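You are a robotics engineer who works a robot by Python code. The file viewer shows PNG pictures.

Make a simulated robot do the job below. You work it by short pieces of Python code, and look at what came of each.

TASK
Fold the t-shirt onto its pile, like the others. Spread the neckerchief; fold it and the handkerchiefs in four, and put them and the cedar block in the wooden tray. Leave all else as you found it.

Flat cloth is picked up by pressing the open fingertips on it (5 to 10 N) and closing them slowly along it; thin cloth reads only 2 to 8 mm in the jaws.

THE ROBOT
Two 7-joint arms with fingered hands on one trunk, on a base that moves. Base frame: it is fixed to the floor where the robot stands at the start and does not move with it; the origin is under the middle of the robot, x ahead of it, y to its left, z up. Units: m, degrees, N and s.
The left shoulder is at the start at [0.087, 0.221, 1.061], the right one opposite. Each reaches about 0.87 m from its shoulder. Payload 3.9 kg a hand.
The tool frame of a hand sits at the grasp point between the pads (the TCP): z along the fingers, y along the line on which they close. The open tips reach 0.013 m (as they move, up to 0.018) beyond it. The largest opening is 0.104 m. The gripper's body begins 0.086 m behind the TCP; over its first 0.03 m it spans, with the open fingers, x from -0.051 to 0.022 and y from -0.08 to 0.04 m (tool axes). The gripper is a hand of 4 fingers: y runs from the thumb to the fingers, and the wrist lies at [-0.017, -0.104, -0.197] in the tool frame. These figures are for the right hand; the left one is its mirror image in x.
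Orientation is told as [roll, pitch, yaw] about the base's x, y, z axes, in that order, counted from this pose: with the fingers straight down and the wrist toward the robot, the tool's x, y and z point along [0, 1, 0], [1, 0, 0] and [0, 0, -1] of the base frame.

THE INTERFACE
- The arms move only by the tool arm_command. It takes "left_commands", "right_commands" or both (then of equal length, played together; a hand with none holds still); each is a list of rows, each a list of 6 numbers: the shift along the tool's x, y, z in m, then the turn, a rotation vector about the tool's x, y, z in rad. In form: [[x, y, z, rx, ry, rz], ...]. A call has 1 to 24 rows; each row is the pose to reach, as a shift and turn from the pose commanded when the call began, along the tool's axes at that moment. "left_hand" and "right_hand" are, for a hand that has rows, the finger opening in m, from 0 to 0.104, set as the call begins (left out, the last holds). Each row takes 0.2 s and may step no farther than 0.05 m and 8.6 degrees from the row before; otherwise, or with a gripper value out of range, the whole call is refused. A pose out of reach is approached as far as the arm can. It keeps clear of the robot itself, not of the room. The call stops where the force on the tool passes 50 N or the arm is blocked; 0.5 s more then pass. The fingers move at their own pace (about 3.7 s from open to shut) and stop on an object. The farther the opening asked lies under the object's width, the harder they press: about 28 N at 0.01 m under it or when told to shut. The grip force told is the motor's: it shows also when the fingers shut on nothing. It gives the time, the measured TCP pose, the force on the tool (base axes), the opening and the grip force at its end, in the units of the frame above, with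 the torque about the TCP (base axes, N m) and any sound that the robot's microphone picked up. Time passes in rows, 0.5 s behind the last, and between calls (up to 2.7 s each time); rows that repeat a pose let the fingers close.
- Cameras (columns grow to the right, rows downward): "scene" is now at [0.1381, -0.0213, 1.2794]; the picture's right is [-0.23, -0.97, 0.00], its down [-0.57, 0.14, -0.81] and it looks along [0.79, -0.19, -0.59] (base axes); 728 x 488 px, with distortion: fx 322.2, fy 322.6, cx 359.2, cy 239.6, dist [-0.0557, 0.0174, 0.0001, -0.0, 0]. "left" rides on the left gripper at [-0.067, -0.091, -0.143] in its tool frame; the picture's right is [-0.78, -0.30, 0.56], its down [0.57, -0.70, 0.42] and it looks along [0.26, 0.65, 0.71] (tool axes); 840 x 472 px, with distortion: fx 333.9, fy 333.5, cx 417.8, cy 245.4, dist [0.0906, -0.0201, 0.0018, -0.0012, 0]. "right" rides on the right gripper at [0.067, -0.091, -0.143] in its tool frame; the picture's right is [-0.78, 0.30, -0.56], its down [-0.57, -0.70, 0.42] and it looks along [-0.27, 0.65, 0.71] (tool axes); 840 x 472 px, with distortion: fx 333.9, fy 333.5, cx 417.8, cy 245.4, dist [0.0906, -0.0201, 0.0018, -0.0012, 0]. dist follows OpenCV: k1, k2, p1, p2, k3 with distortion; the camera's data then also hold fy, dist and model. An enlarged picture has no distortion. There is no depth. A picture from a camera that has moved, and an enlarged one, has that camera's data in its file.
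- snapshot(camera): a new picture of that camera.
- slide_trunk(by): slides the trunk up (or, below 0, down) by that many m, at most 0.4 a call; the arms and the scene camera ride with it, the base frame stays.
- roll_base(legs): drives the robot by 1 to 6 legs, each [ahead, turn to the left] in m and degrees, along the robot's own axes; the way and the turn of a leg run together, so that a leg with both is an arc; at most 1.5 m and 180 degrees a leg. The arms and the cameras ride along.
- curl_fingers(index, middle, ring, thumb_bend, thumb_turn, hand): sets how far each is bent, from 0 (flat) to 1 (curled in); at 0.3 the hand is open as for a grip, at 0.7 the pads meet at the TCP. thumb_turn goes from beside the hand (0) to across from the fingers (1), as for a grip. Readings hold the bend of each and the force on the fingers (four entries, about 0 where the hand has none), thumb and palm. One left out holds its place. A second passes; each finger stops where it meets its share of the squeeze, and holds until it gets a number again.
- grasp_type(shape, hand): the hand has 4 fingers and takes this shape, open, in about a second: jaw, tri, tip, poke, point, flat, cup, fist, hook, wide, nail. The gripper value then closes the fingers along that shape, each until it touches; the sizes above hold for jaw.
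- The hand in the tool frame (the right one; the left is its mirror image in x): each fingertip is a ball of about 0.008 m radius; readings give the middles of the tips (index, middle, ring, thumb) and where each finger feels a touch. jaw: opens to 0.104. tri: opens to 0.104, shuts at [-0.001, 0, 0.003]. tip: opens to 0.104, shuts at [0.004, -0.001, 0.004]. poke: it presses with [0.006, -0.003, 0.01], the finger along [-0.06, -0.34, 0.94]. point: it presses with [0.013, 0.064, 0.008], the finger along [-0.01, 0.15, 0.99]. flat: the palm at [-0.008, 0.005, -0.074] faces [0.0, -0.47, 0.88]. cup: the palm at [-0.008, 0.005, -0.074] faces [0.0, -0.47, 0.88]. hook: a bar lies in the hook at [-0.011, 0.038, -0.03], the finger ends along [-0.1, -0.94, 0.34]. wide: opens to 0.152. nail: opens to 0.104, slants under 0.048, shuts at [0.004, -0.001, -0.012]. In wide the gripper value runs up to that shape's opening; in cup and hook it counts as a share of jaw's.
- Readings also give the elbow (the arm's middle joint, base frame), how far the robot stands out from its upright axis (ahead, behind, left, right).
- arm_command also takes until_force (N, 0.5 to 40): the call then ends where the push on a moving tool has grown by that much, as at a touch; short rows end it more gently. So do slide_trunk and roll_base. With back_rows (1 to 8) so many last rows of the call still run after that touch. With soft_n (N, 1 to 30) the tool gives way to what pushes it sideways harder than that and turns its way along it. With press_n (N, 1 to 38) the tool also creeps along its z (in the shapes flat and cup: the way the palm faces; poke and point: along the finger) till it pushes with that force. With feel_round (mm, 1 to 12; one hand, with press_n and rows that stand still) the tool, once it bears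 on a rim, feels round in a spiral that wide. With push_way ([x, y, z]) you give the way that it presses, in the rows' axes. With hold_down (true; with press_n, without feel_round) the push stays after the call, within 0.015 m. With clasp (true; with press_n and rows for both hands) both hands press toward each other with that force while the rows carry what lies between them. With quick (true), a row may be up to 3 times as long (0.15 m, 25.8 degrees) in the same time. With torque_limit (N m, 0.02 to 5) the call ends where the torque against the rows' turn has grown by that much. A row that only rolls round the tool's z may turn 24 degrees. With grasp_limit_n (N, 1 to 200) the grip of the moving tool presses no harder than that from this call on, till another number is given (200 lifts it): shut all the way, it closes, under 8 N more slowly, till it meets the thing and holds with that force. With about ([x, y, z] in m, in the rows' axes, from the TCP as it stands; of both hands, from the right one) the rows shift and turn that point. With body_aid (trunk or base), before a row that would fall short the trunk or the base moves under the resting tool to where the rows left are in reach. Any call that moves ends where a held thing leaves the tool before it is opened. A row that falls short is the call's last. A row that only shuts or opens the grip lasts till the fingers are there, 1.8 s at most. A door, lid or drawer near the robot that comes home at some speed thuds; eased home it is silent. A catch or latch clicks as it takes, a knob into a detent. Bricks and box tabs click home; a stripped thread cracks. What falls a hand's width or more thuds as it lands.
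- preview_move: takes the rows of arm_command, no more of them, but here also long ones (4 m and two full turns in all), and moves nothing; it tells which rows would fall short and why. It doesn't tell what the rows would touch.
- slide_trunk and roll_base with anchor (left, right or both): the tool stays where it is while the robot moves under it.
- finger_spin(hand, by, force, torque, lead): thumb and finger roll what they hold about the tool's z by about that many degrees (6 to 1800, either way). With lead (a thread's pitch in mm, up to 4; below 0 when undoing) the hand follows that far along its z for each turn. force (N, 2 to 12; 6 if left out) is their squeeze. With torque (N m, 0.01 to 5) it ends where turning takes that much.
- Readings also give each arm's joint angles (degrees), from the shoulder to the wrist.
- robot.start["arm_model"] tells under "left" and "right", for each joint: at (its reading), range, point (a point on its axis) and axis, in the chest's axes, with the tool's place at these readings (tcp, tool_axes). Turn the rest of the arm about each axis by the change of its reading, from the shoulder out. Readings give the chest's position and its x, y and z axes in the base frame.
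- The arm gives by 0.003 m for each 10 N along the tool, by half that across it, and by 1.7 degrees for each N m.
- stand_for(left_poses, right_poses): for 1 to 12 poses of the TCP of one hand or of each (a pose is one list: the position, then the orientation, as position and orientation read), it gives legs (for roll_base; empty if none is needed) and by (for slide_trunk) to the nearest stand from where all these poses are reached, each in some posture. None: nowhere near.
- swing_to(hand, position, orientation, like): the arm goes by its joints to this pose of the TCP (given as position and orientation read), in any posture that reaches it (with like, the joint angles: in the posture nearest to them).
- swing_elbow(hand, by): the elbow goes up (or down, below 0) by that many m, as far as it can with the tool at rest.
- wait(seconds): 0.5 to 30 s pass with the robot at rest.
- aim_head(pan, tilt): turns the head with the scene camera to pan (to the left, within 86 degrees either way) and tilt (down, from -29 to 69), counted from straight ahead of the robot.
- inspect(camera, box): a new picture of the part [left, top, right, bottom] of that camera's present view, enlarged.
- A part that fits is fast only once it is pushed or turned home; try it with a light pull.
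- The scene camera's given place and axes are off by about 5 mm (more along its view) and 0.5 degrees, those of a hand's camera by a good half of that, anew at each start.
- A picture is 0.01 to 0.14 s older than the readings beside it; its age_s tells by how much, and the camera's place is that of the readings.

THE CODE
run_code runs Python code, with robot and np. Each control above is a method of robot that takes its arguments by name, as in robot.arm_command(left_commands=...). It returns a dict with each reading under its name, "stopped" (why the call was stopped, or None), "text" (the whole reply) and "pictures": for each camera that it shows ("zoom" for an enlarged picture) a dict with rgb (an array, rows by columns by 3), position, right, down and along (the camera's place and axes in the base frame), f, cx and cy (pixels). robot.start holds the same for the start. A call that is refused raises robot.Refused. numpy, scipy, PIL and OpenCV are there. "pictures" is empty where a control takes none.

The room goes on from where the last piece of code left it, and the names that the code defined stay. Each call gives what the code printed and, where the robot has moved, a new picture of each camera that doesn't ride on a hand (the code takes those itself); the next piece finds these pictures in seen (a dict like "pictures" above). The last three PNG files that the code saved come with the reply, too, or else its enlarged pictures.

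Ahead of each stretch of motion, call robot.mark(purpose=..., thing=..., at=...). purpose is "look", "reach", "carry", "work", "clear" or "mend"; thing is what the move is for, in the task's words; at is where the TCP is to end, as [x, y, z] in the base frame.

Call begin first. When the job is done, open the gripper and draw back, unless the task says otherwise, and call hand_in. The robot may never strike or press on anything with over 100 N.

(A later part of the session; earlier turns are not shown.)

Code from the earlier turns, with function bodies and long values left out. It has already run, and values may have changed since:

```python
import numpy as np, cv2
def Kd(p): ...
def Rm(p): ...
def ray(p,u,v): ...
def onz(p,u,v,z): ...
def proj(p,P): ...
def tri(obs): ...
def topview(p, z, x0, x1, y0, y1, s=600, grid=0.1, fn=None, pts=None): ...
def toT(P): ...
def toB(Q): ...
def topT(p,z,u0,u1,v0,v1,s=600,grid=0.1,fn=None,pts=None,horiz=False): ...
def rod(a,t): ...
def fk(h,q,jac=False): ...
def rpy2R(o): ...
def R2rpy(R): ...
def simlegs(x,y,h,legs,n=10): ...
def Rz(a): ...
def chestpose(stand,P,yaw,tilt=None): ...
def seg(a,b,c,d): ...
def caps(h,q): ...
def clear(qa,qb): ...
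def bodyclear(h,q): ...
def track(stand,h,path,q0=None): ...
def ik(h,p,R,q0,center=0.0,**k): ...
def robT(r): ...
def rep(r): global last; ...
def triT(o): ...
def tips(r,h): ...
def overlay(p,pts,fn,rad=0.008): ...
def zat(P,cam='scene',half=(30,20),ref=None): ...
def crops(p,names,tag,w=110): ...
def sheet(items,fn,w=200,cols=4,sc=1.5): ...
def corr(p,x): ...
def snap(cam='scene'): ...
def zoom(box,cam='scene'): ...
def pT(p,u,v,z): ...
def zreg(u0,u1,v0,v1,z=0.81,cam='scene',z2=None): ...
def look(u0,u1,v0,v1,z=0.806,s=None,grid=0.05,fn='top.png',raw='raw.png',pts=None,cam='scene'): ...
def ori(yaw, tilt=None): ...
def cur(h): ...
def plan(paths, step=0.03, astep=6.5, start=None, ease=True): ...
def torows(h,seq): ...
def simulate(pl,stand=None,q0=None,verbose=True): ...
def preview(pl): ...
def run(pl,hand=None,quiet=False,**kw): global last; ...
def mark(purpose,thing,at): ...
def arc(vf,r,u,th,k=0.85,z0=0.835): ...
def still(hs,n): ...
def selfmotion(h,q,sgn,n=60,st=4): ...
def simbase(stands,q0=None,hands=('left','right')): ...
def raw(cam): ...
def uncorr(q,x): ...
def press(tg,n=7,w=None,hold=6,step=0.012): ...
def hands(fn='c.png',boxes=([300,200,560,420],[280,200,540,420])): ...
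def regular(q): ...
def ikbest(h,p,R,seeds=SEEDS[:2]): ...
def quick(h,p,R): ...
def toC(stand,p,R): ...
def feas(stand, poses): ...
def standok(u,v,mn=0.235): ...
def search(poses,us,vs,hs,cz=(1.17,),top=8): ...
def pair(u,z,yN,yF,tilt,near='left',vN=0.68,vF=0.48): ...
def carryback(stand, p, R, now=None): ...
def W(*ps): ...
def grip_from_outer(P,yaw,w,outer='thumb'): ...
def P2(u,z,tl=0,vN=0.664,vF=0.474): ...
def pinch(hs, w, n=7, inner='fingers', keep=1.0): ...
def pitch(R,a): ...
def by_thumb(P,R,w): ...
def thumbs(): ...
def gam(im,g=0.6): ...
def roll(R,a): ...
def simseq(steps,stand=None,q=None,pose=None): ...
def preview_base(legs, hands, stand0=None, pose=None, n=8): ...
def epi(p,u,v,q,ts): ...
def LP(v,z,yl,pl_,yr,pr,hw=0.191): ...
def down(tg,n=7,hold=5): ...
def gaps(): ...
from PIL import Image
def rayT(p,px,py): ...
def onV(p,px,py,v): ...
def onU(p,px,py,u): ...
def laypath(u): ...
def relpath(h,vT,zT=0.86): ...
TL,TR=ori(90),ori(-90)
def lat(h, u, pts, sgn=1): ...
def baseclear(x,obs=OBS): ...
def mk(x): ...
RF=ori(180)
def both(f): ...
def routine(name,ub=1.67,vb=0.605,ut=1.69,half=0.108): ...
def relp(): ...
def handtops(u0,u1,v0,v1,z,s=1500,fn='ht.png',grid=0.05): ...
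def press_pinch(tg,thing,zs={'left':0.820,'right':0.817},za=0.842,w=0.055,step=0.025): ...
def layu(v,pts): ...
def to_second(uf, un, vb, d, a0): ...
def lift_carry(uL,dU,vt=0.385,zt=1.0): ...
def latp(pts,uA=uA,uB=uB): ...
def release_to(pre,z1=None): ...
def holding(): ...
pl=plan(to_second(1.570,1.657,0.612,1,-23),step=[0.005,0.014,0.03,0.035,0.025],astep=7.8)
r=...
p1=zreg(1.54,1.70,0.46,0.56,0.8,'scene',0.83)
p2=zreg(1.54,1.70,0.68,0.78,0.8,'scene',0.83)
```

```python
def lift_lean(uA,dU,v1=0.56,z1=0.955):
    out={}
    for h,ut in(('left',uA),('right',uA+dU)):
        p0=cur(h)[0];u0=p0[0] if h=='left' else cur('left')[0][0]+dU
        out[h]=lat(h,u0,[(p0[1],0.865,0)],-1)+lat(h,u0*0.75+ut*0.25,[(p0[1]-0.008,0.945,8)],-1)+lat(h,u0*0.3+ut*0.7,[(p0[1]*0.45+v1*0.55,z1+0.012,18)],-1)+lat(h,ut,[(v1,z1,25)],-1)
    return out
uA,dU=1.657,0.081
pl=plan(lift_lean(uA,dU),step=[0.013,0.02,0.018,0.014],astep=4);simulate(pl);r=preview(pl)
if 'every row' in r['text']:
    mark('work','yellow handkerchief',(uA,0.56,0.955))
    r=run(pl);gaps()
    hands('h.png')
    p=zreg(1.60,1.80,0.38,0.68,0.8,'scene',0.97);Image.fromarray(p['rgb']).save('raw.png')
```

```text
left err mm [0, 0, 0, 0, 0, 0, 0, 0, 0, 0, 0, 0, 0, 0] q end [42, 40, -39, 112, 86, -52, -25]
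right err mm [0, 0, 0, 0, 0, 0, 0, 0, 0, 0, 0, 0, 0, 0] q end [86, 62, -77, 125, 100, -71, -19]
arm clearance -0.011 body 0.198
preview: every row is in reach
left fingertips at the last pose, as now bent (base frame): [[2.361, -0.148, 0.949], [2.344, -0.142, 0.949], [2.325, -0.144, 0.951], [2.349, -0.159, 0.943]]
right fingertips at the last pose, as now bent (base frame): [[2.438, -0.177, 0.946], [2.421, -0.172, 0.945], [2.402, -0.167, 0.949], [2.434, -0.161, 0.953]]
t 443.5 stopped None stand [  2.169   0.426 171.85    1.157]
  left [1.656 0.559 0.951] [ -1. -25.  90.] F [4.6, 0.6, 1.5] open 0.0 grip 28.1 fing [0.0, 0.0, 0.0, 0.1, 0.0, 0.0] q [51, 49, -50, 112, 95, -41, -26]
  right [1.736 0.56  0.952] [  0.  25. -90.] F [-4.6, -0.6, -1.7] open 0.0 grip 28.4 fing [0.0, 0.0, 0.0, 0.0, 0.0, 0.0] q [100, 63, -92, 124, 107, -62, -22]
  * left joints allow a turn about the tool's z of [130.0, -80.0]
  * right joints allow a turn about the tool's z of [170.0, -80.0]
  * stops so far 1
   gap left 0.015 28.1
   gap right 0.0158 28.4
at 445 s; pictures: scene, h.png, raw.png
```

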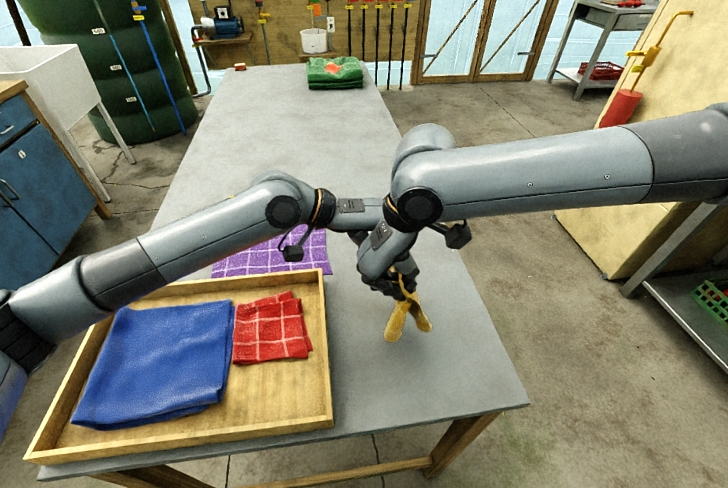

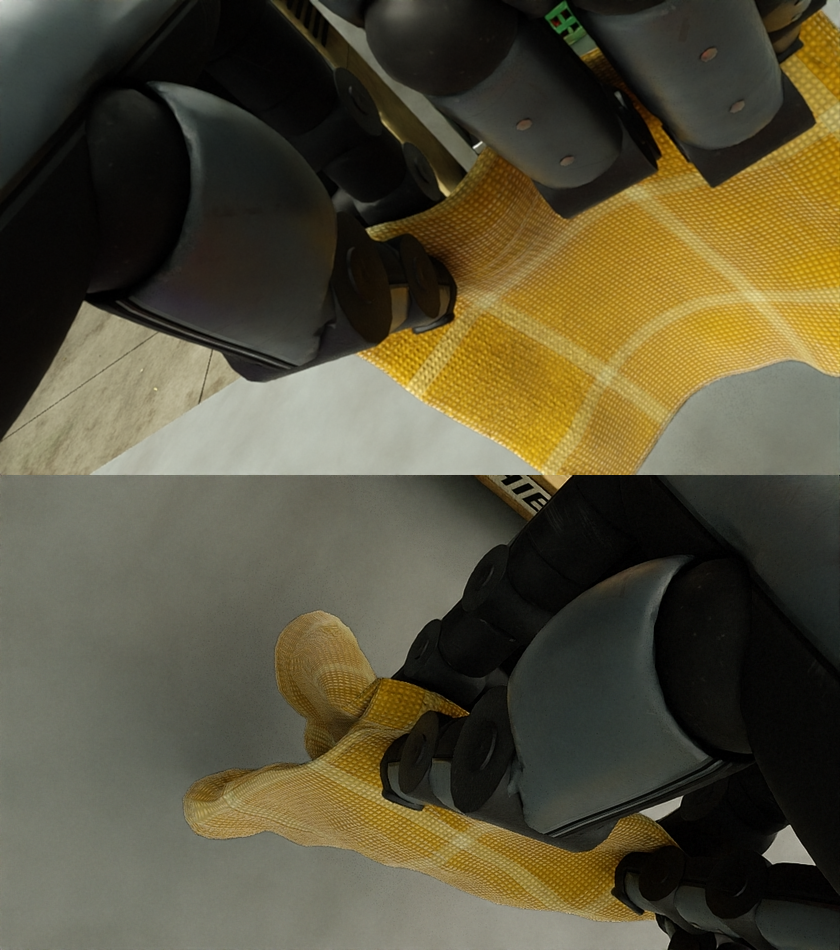

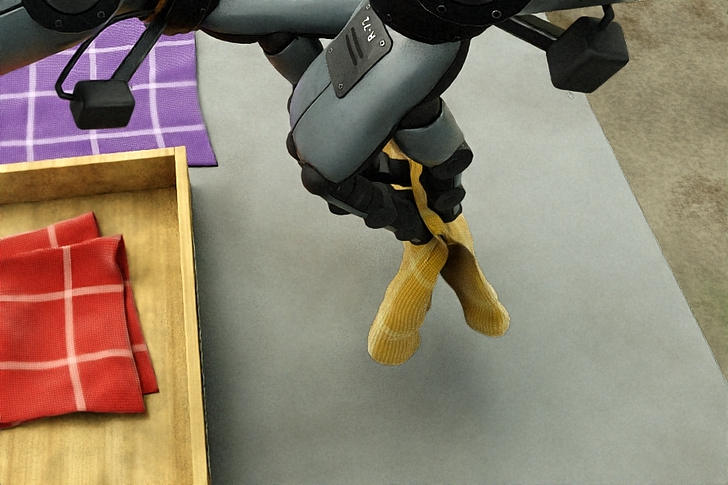

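```python
uA,uB=1.657,1.736
pl=plan(latp([(0.515,0.92,26),(0.46,0.897,27),(0.40,0.89,27),(0.34,0.876,26),(0.287,0.853,25)],uA,uB),step=[0.016,0.018,0.02,0.02,0.014],astep=5);simulate(pl);r=preview(pl)
if 'every row' in r['text']:
    mark('carry','yellow handkerchief',(uA,0.287,0.853))
    r=run(pl);gaps()
    hands('h.png')
    p=look(1.55,1.90,0.15,0.50,z=0.825)
```

```text
left err mm [0, 0, 0, 0, 0, 0, 0, 0, 0, 0, 0, 0, 0, 0, 0, 0, 0] q end [7, 53, -6, 107, 110, -72, -66]
right err mm [0, 0, 0, 0, 0, 0, 0, 0, 0, 0, 0, 0, 0, 0, 0, 0, 0] q end [88, 9, -85, 88, 87, -66, -2]
arm clearance -0.012 body 0.192
preview: every row is in reach
left fingertips at the last pose, as now bent (base frame): [[2.283, -0.409, 0.851], [2.266, -0.403, 0.853], [2.247, -0.405, 0.854], [2.27, -0.419, 0.846]]
right fingertips at the last pose, as now bent (base frame): [[2.359, -0.439, 0.847], [2.341, -0.433, 0.846], [2.323, -0.427, 0.851], [2.355, -0.422, 0.854]]
t 448.8 stopped None stand [  2.169   0.426 171.85    1.158]
  left [1.656 0.287 0.853] [  0. -25.  90.] F [2.6, 1.2, 0.6] open 0.0 grip 27.9 fing [0.0, 0.0, 0.1, 0.0, 0.0, 0.0] q [16, 71, -24, 105, 129, -58, -75]
  right [1.735 0.289 0.852] [  0.  25. -90.] F [-2.7, -0.9, -1.2] open 0.0 grip 27.6 fing [0.0, 0.0, 0.1, 0.0, 0.1, 0.0] q [97, 9, -93, 87, 96, -58, -3]
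  * left joints allow a turn about the tool's z of [110.0, -40.0]
  * right joints allow a turn about the tool's z of [70.0, -40.0]
  * stops so far 1
   gap left 0.015 27.9
   gap right 0.0158 27.6
at 449 s; pictures: scene, h.png, raw.png, top.png
```

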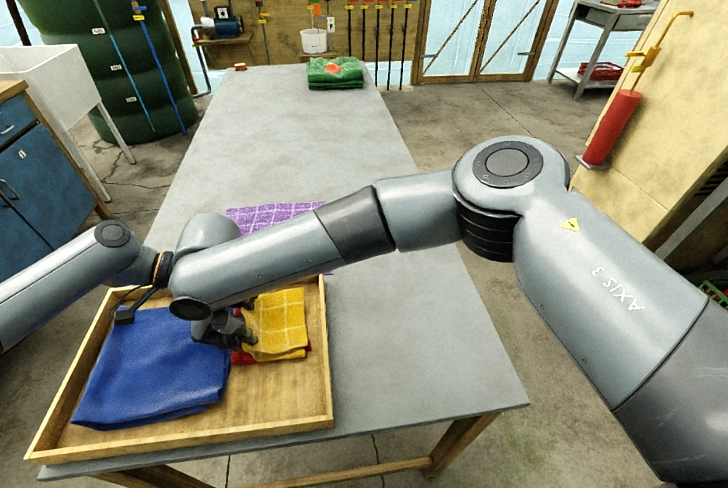

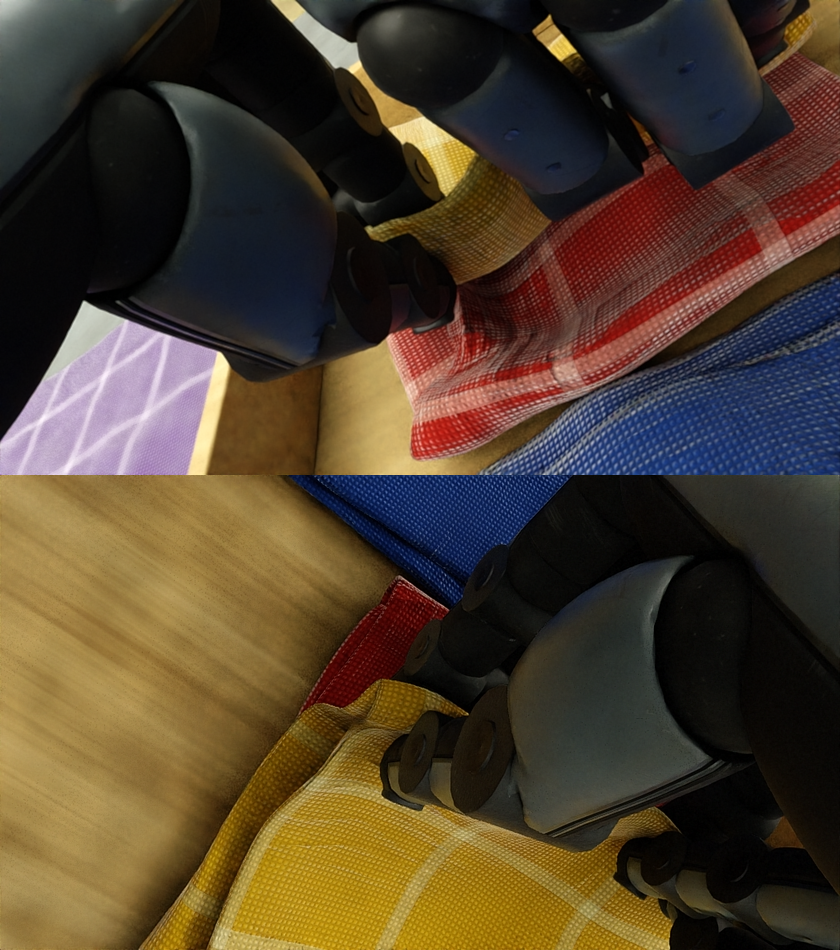

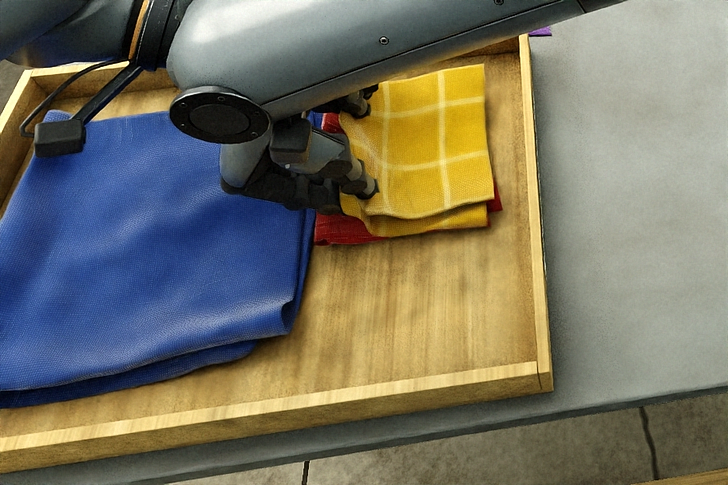

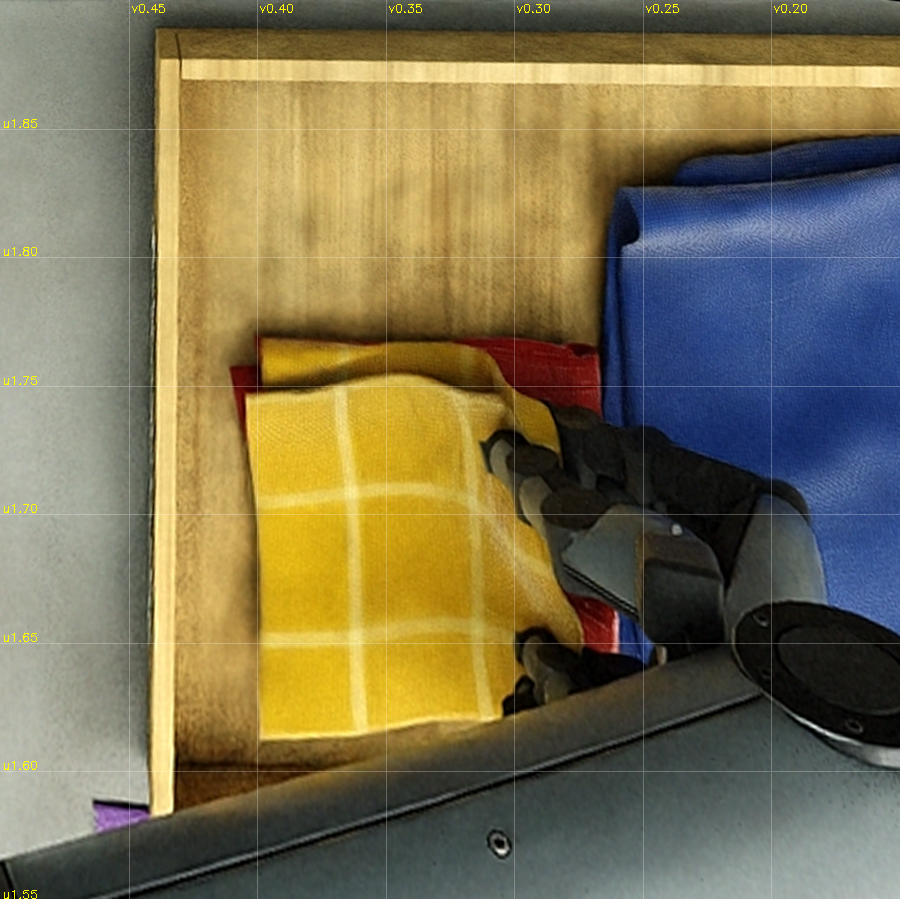

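```python
pre={'left':(np.array([1.43,0.211,0.885]),RF),'right':(np.array([1.43,0.426,0.885]),RF)}
pl=plan(release_to(pre),step=[0.004,0.014,0.035,0.045,0.04],astep=7.8);simulate(pl);r=preview(pl)
if 'every row' in r['text']:
    mark('clear','yellow handkerchief',pre['left'][0])
    for h in pl: pl[h]=[cur(h)]+pl[h]
    r=run(pl,hand=0.055)
    p=look(1.25,1.90,0.0,0.52,z=0.803)
    handtops(1.25,1.62,0.13,0.51,0.803,s=1700)
```

```text
left err mm [0, 0, 0, 0, 0, 0, 0, 0, 0, 0, 0, 0, 0, 0, 0, 0, 0, 0] q end [52, 64, -58, 89, 50, -56, 53]
right err mm [0, 0, 0, 0, 0, 0, 0, 0, 0, 0, 0, 0, 0, 0, 0, 0, 0, 0] q end [81, 8, -79, 48, 53, -56, 60]
arm clearance -0.011 body 0.189
preview: every row is in reach
left fingertips at the last pose, as now bent (base frame): [[2.033, -0.412, 0.882], [2.027, -0.429, 0.883], [2.028, -0.448, 0.887], [2.044, -0.425, 0.883]]
right fingertips at the last pose, as now bent (base frame): [[2.094, -0.22, 0.882], [2.099, -0.203, 0.881], [2.107, -0.185, 0.885], [2.112, -0.217, 0.882]]
t 454.6 stopped None stand [  2.169   0.426 171.85    1.158]
  left [1.429 0.211 0.887] [  0.  -0. 180.] F [0.1, -0.3, 0.0] open 0.0544 grip 0.1 fing [0.0, 0.0, 0.0, 0.0, 0.0, 0.1] q [47, 60, -50, 88, 47, -60, 49]
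  right [1.431 0.427 0.885] [  0.  -0. 180.] F [0.3, 0.4, -0.4] open 0.054 grip 0.0 fing [0.0, 0.0, 0.0, 0.1, 0.1, 0.1] q [88, 11, -94, 51, 65, -51, 66]
  * left joints allow a turn about the tool's z of [80.0, -40.0]
  * right joints allow a turn about the tool's z of [20.0, -40.0]
  * stops so far 1
at 455 s; pictures: scene, raw.png, top.png, ht.png
```

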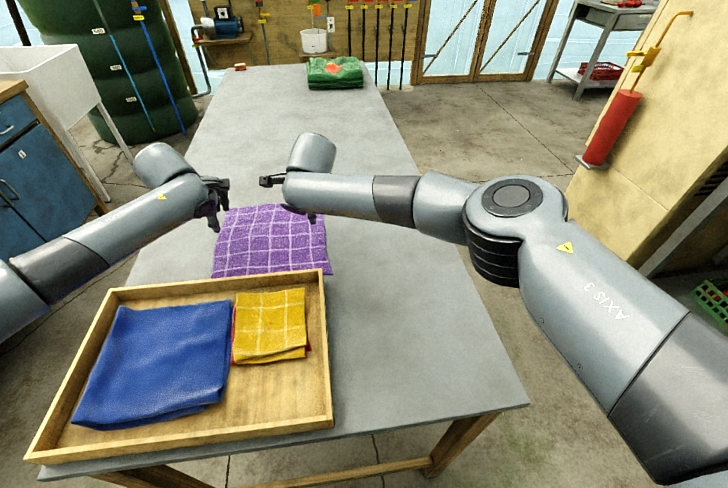

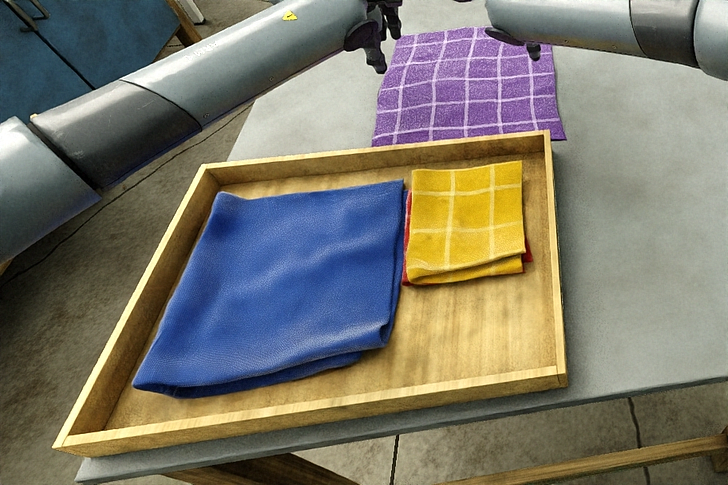

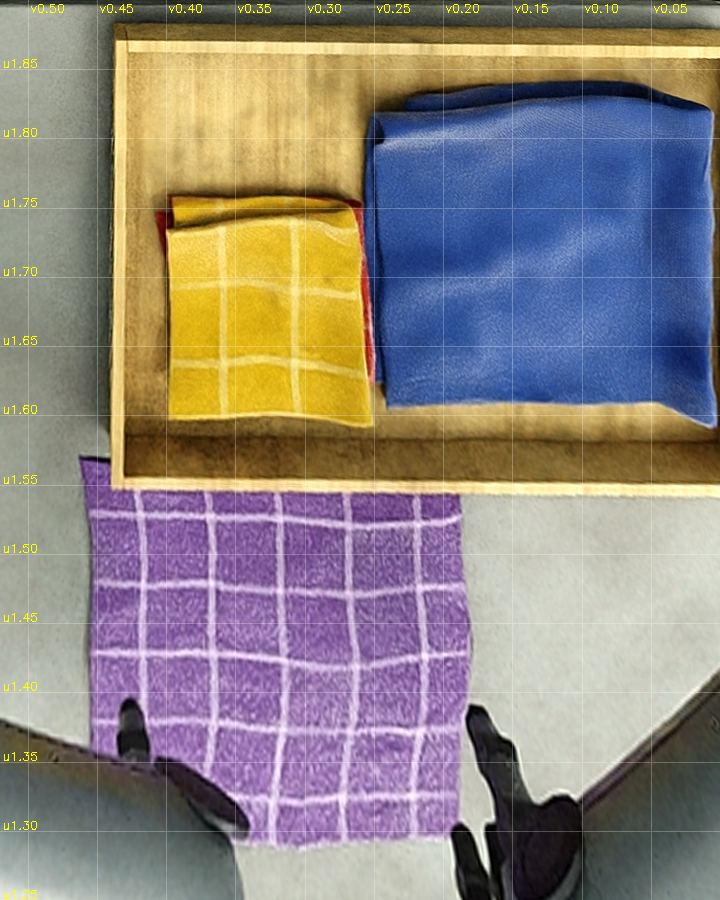

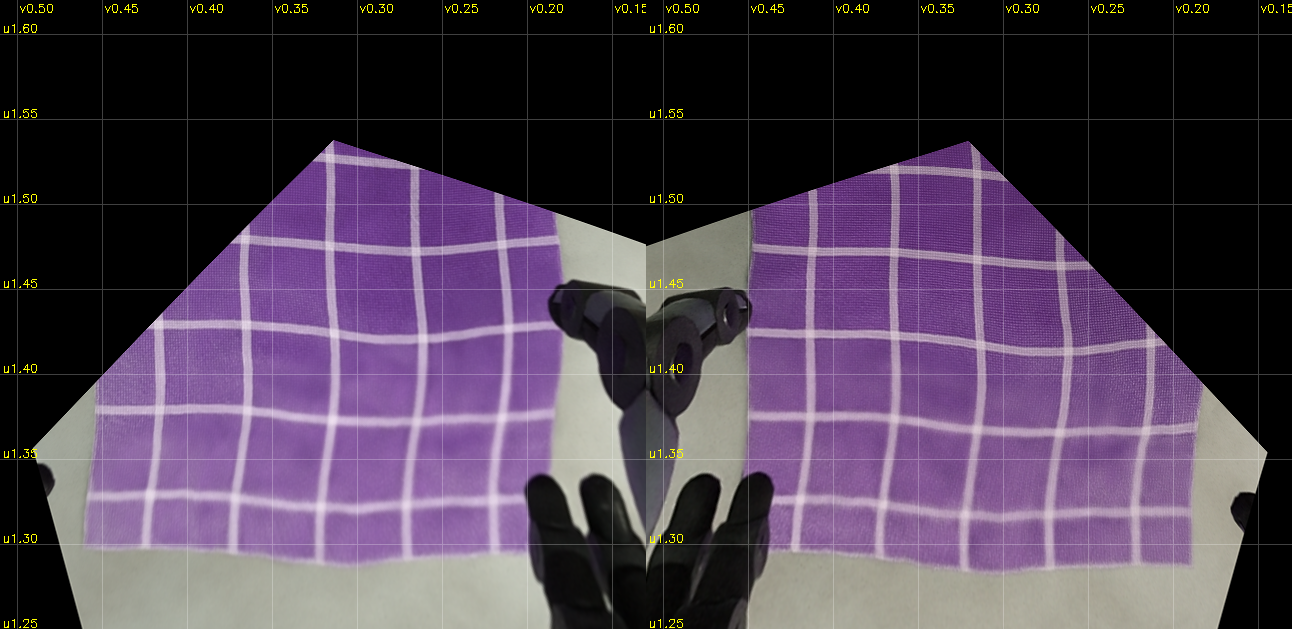

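```python
ok=press_pinch({'left':((1.429,0.208),RF),'right':((1.427,0.422),RF)},'purple handkerchief')
hands('h.png')
p=look(1.25,1.62,0.13,0.51,z=0.803)
```

```text
preview: every row is in reach
left fingertips at the last pose, as now bent (base frame): [[2.004, -0.403, 0.816], [1.998, -0.424, 0.816], [1.992, -0.445, 0.82], [2.07, -0.433, 0.817]]
right fingertips at the last pose, as now bent (base frame): [[2.058, -0.217, 0.814], [2.064, -0.197, 0.814], [2.07, -0.176, 0.817], [2.129, -0.228, 0.815]]
t 457.7 stopped None stand [  2.169   0.426 171.85    1.157]
  left [1.429 0.208 0.814] [  -0.   -0. -180.] F [-1.2, -0.9, 8.8] open 0.0554 grip 0.1 fing [0.0, 0.0, 0.1, 0.0, 0.2, 0.1] q [43, 54, -52, 81, 41, -53, 50]
  right [1.427 0.422 0.81 ] [  0.  -0. 180.] F [-0.9, -0.1, 9.5] open 0.0558 grip 0.1 fing [0.0, 0.1, 0.0, 0.1, 0.5, 0.0] q [81, -6, -95, 24, 68, -42, 56]
  * left_mean force [-0.91, -0.94, 9.1]
  * right_mean force [0.0, 0.22, 9.57]
  * right_touch [None, None, None, [0.0044, -0.0414, 0.0135]]
  * left joints allow a turn about the tool's z of [70.0, -40.0]
  * right joints allow a turn about the tool's z of [0.0, -20.0]
  * stops so far 1
t 462.9 stopped None stand [  2.169   0.426 171.85    1.157]
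  left [1.429 0.21  0.814] [  -0.   -0. -180.] F [0.1, 1.8, 6.1] open 0.0 grip 28.1 fing [0.1, 0.0, 0.0, 0.0, 0.2, 0.0] q [43, 55, -52, 81, 41, -53, 50]
  right [1.427 0.421 0.811] [  -0.    0. -180.] F [1.3, -2.0, 7.1] open 0.0 grip 28.2 fing [0.0, 0.0, 0.0, 0.0, 0.9, 0.0] q [81, -7, -95, 22, 70, -42, 53]
  * left_mean force [0.6, 1.03, 6.6]
  * right_mean force [1.06, -1.25, 7.0]
  * right_touch [None, None, None, [0.003, -0.0143, 0.0131]]
  * left joints allow a turn about the tool's z of [70.0, -40.0]
  * right joints allow a turn about the tool's z of [0.0, -20.0]
  * stops so far 1
   gap left 0.011
   gap right 0.0109
at 463 s; pictures: scene, h.png, raw.png, top.png
```

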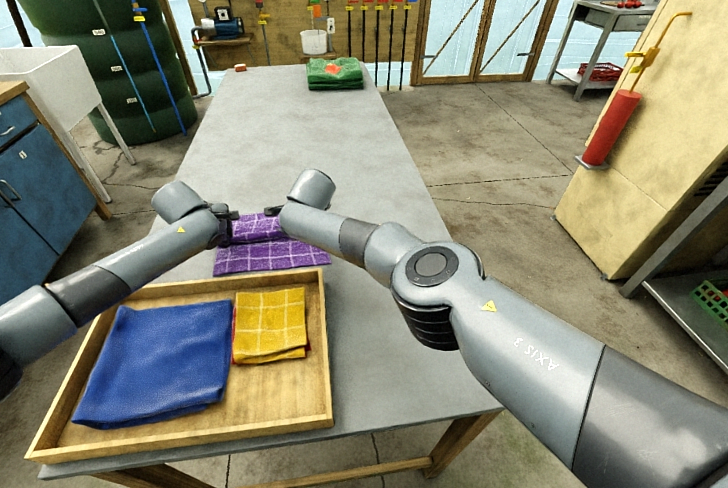

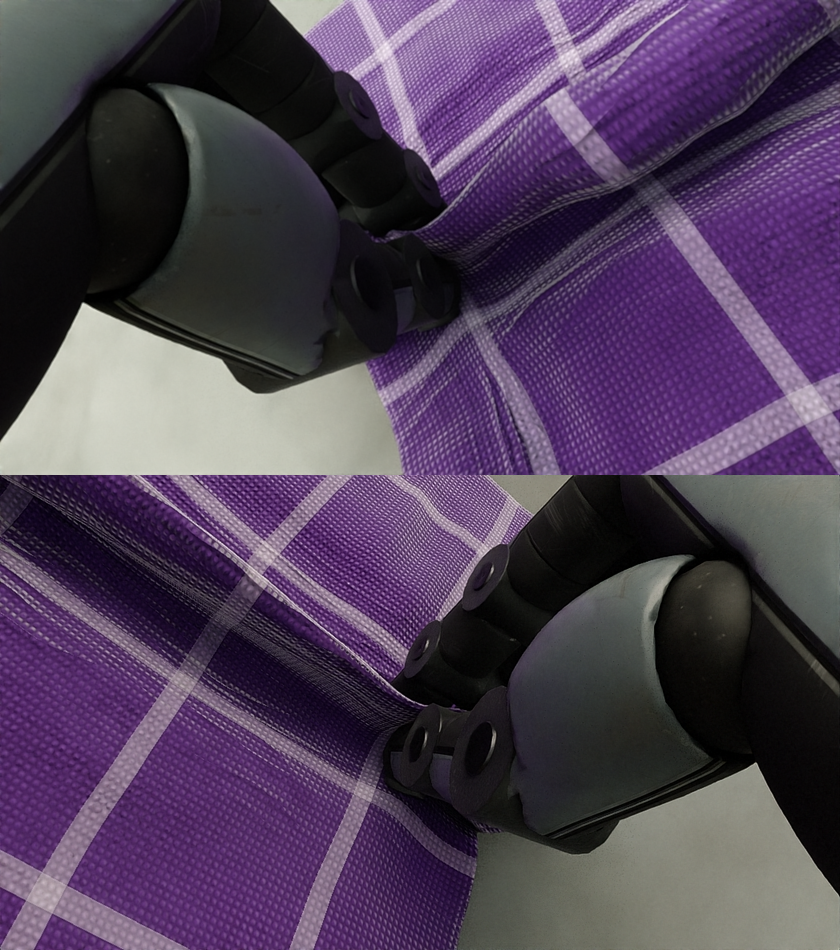

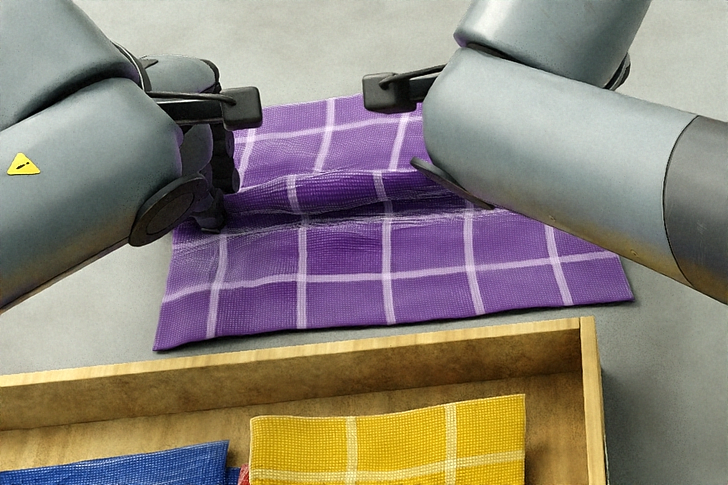

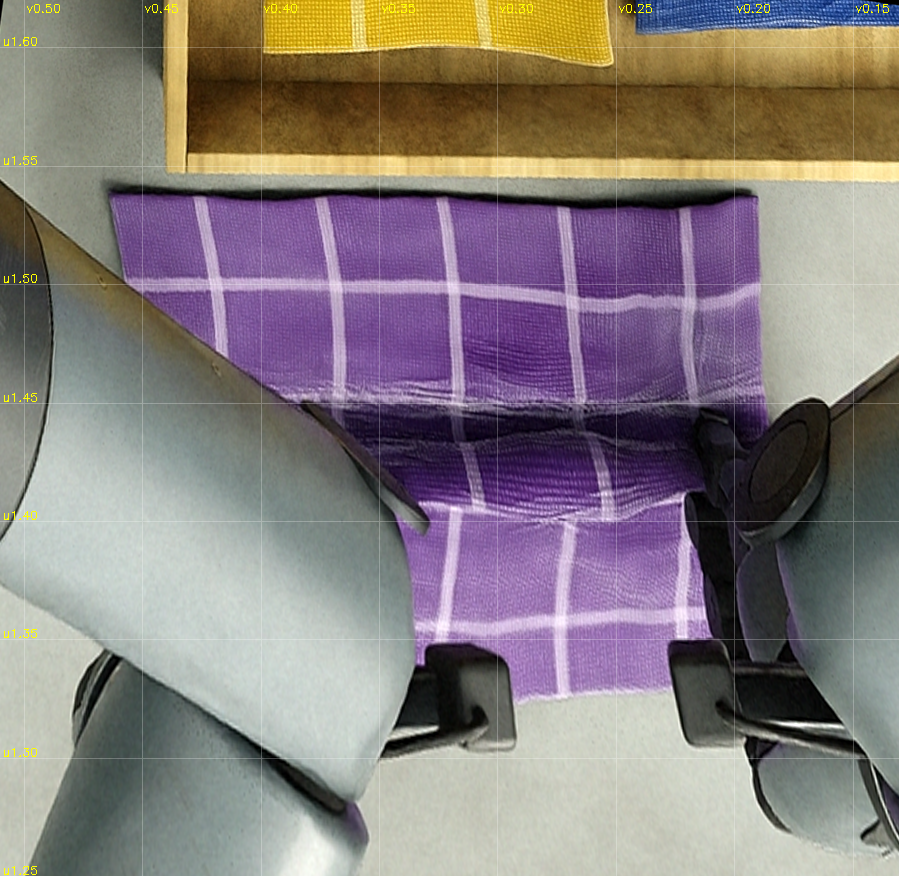

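```python
vL,vR=0.505,0.715;ub=1.652
lift={'left':[((1.430,0.21,0.862),RF),((1.434,0.235,0.945),RF),((1.44,0.34,0.968),RF),((1.452,0.47,0.963),RF),((1.46,vL,0.955),RF)],
      'right':[((1.428,0.4205,0.859),RF),((1.432,0.445,0.942),RF),((1.438,0.55,0.965),RF),((1.45,0.68,0.96),RF),((1.458,vR,0.953),RF)]}
pl=plan(lift,step=[0.012,0.02,0.028,0.028,0.014]);simulate(pl);r=preview(pl)
if 'every row' in r['text']:
    mark('work','purple handkerchief',(1.46,vL,0.955))
    r=run(pl);gaps()
    p=zreg(1.39,1.53,0.45,0.78,0.8,'scene',0.98);Image.fromarray(p['rgb']).save('hang.png')
    hands('h.png')
```

```text
left err mm [0, 0, 0, 0, 0, 0, 0, 0, 0, 0, 0, 0, 0, 0, 0, 0, 0, 0, 0, 0] q end [84, 36, -81, 81, 54, -70, 79]
right err mm [0, 0, 0, 0, 0, 0, 0, 0, 0, 0, 0, 0, 0, 0, 0, 0, 0, 0, 0, 0] q end [70, 52, -66, 80, 62, -58, 40]
arm clearance 0.026 body 0.172
preview: every row is in reach
left fingertips at the last pose, as now bent (base frame): [[2.149, -0.14, 0.944], [2.144, -0.158, 0.944], [2.14, -0.175, 0.948], [2.157, -0.151, 0.945]]
right fingertips at the last pose, as now bent (base frame): [[2.205, 0.049, 0.944], [2.212, 0.066, 0.944], [2.218, 0.083, 0.947], [2.219, 0.052, 0.945]]
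t 468.1 stopped None stand [  2.169   0.426 171.85    1.157]
  left [1.459 0.505 0.948] [   0.    0. -180.] F [0.1, 0.5, -0.4] open 0.0 grip 27.8 fing [0.1, 0.1, 0.0, 0.0, 0.0, 0.0] q [69, 27, -60, 77, 38, -80, 68]
  right [1.459 0.717 0.948] [ -0.  -0. 180.] F [0.0, -0.3, -0.4] open 0.0 grip 27.9 fing [0.0, 0.1, 0.1, 0.1, 0.0, 0.0] q [82, 56, -86, 82, 70, -48, 46]
  * left joints allow a turn about the tool's z of [90.0, -40.0]
  * right joints allow a turn about the tool's z of [40.0, -60.0]
  * stops so far 1
   gap left 0.011 27.8
   gap right 0.0107 27.9
at 468 s; pictures: scene, hang.png, h.png
```

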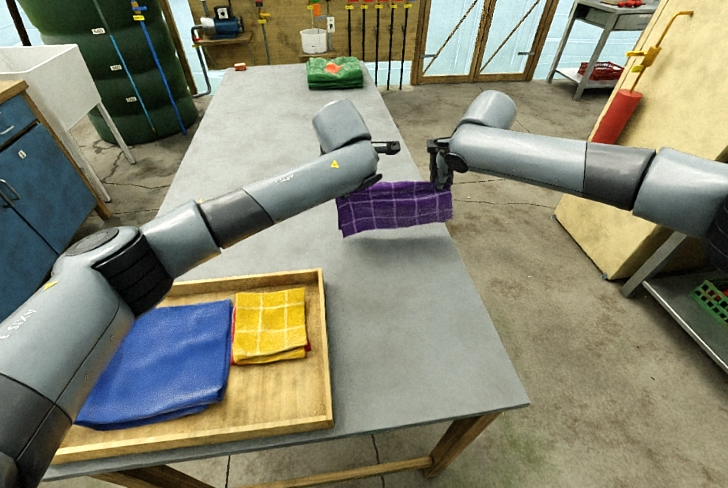

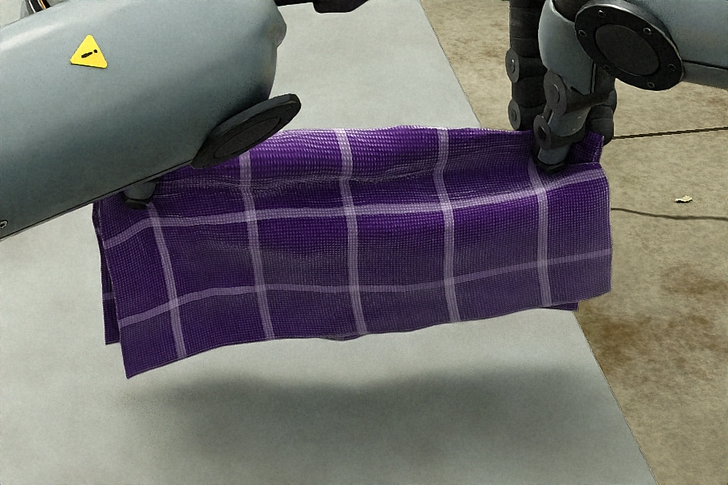

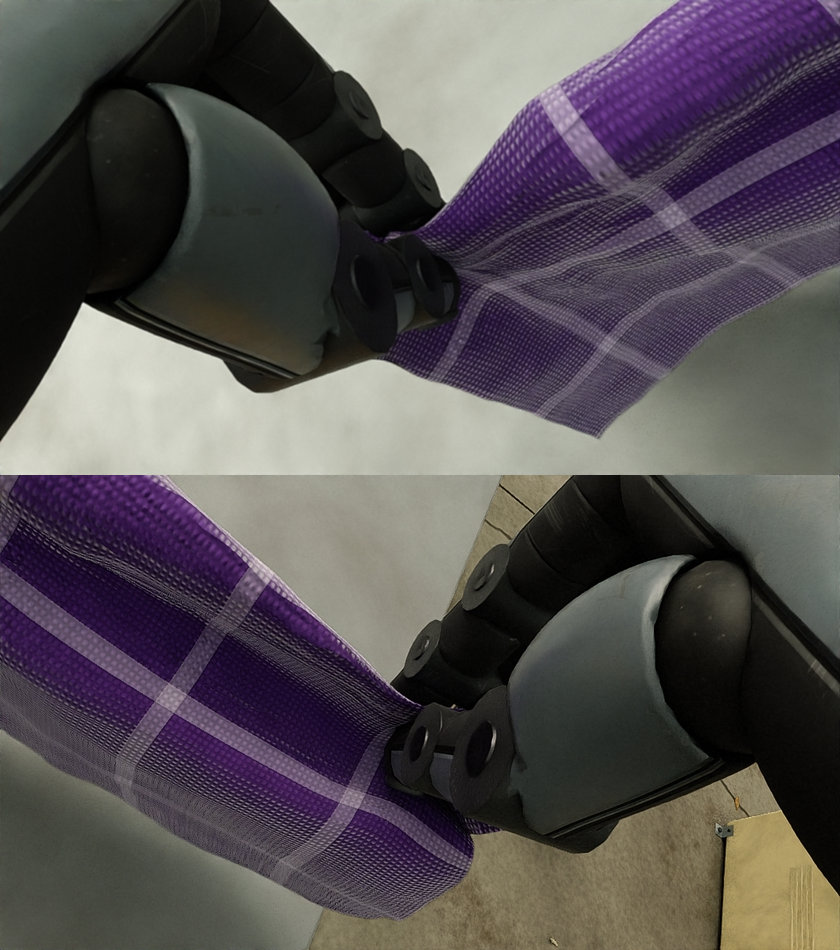

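```python
vL,vR=0.505,0.717
pts=[(1.472,0.926,-3),(1.512,0.908,-8),(1.567,0.889,-14),(1.621,0.852,-21),(1.652,0.823,-25)]
lay={'left':layu(vL,[(u+0.001,z+0.001,a) for u,z,a in pts]),'right':layu(vR,[(u-0.001,z-0.001,a) for u,z,a in pts])}
pl=plan(lay,step=[0.012,0.017,0.02,0.02,0.014],astep=4);simulate(pl);r=preview(pl)
if 'every row' in r['text']:
    mark('work','purple handkerchief',(1.653,vL,0.824))
    r=run(pl);gaps()
    p=look(1.42,1.78,0.42,0.80,z=0.806)
```

```text
left err mm [0, 0, 0, 0, 0, 0, 0, 0, 0, 0, 0, 0, 0, 0] q end [11, 11, -55, 104, -42, -76, 71]
right err mm [0, 0, 0, 0, 0, 0, 0, 0, 0, 0, 0, 0, 0, 0] q end [3, 59, -39, 118, -14, -38, 73]
arm clearance 0.027 body 0.024
preview: every row is in reach
left fingertips at the last pose, as now bent (base frame): [[2.333, -0.196, 0.822], [2.329, -0.213, 0.821], [2.326, -0.231, 0.824], [2.341, -0.206, 0.818]]
right fingertips at the last pose, as now bent (base frame): [[2.388, -0.007, 0.82], [2.394, 0.01, 0.819], [2.402, 0.027, 0.822], [2.4, -0.003, 0.816]]
t 472.3 stopped None stand [  2.169   0.426 171.85    1.157]
  left [1.653 0.504 0.825] [  -1.  -25. -180.] F [0.0, 0.6, 0.4] open 0.0 grip 27.9 fing [0.1, 0.0, 0.0, 0.1, 0.0, 0.0] q [45, 33, -84, 110, -14, -91, 102]
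  right [1.652 0.715 0.823] [  1. -25. 180.] F [0.3, -0.1, -0.4] open 0.0 grip 28.4 fing [0.0, 0.0, 0.1, 0.0, 0.0, 0.0] q [35, 79, -77, 118, -25, -40, 111]
  * left joints allow a turn about the tool's z of [130.0, -50.0]
  * right joints allow a turn about the tool's z of [60.0, -330.0]
  * stops so far 1
   gap left 0.0108 27.9
   gap right 0.0112 28.4
at 472 s; pictures: scene, raw.png, top.png
```

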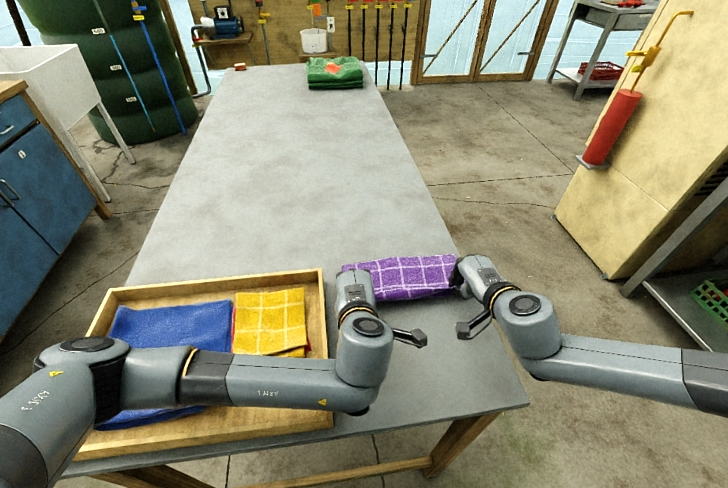

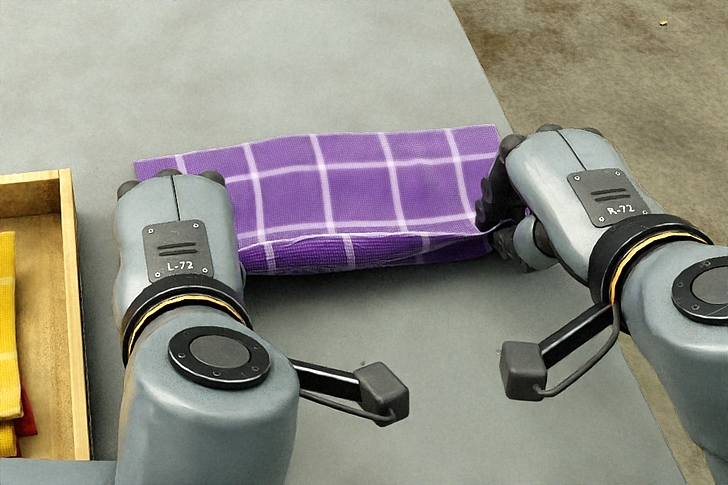

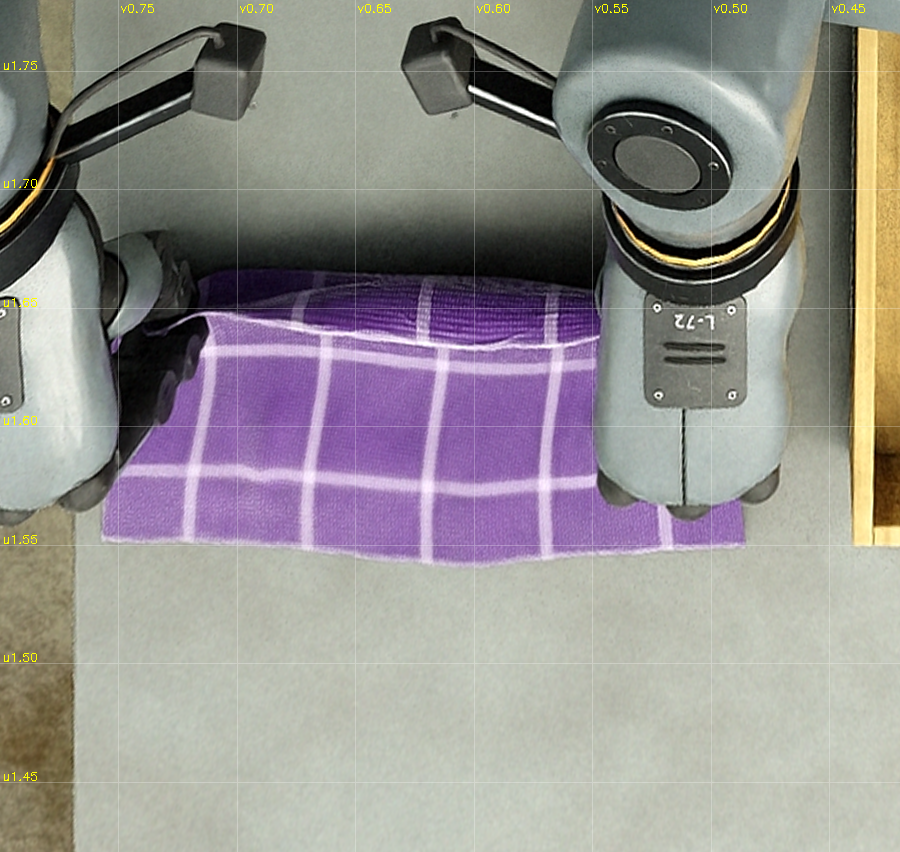

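```python
pl=plan(to_second(1.577,1.663,0.614,1,-25),step=[0.005,0.014,0.03,0.035,0.025],astep=7.8);simulate(pl);r=preview(pl)
if 'every row' in r['text']:
    mark('reach','purple handkerchief',(1.577,0.614,0.858))
    for h in pl: pl[h]=[cur(h)]+pl[h]
    r=run(pl,hand=0.055)
    p=look(1.48,1.78,0.44,0.78,z=0.806,fn='top.png')
    handtops(1.48,1.76,0.44,0.78,0.806,s=1900)
```

```text
left err mm [0, 0, 0, 0, 0, 0, 0, 0, 0, 0, 0, 0, 0, 0, 0, 0, 0, 0] q end [67, 22, -62, 72, 85, -58, -28]
right err mm [0, 0, 0, 0, 0, 0, 0, 0, 0, 0, 0, 0, 0, 0, 0, 0, 0, 0] q end [49, 57, -50, 103, 102, -69, -53]
arm clearance -0.005 body 0.008
preview: every row is in reach
left fingertips at the last pose, as now bent (base frame): [[2.3, -0.077, 0.853], [2.282, -0.074, 0.853], [2.265, -0.068, 0.857], [2.289, -0.086, 0.854]]
right fingertips at the last pose, as now bent (base frame): [[2.381, -0.104, 0.853], [2.364, -0.098, 0.853], [2.347, -0.093, 0.857], [2.377, -0.092, 0.854]]
t 477.6 stopped None stand [  2.169   0.426 171.85    1.158]
  left [1.577 0.614 0.857] [-0.  0. 90.] F [0.1, -0.4, 0.0] open 0.0562 grip 0.1 fing [0.1, 0.0, 0.0, 0.1, 0.0, 0.0] q [72, 24, -68, 72, 91, -54, -28]
  right [1.662 0.614 0.857] [  0.   0. -90.] F [0.2, 0.1, -0.6] open 0.0551 grip 0.1 fing [0.1, 0.0, 0.1, 0.0, 0.0, 0.0] q [78, 64, -87, 102, 125, -50, -63]
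  * left joints allow a turn about the tool's z of [30.0, -80.0]
  * right joints allow a turn about the tool's z of [30.0, -60.0]
  * stops so far 1
at 478 s; pictures: scene, raw.png, top.png, ht.png
```

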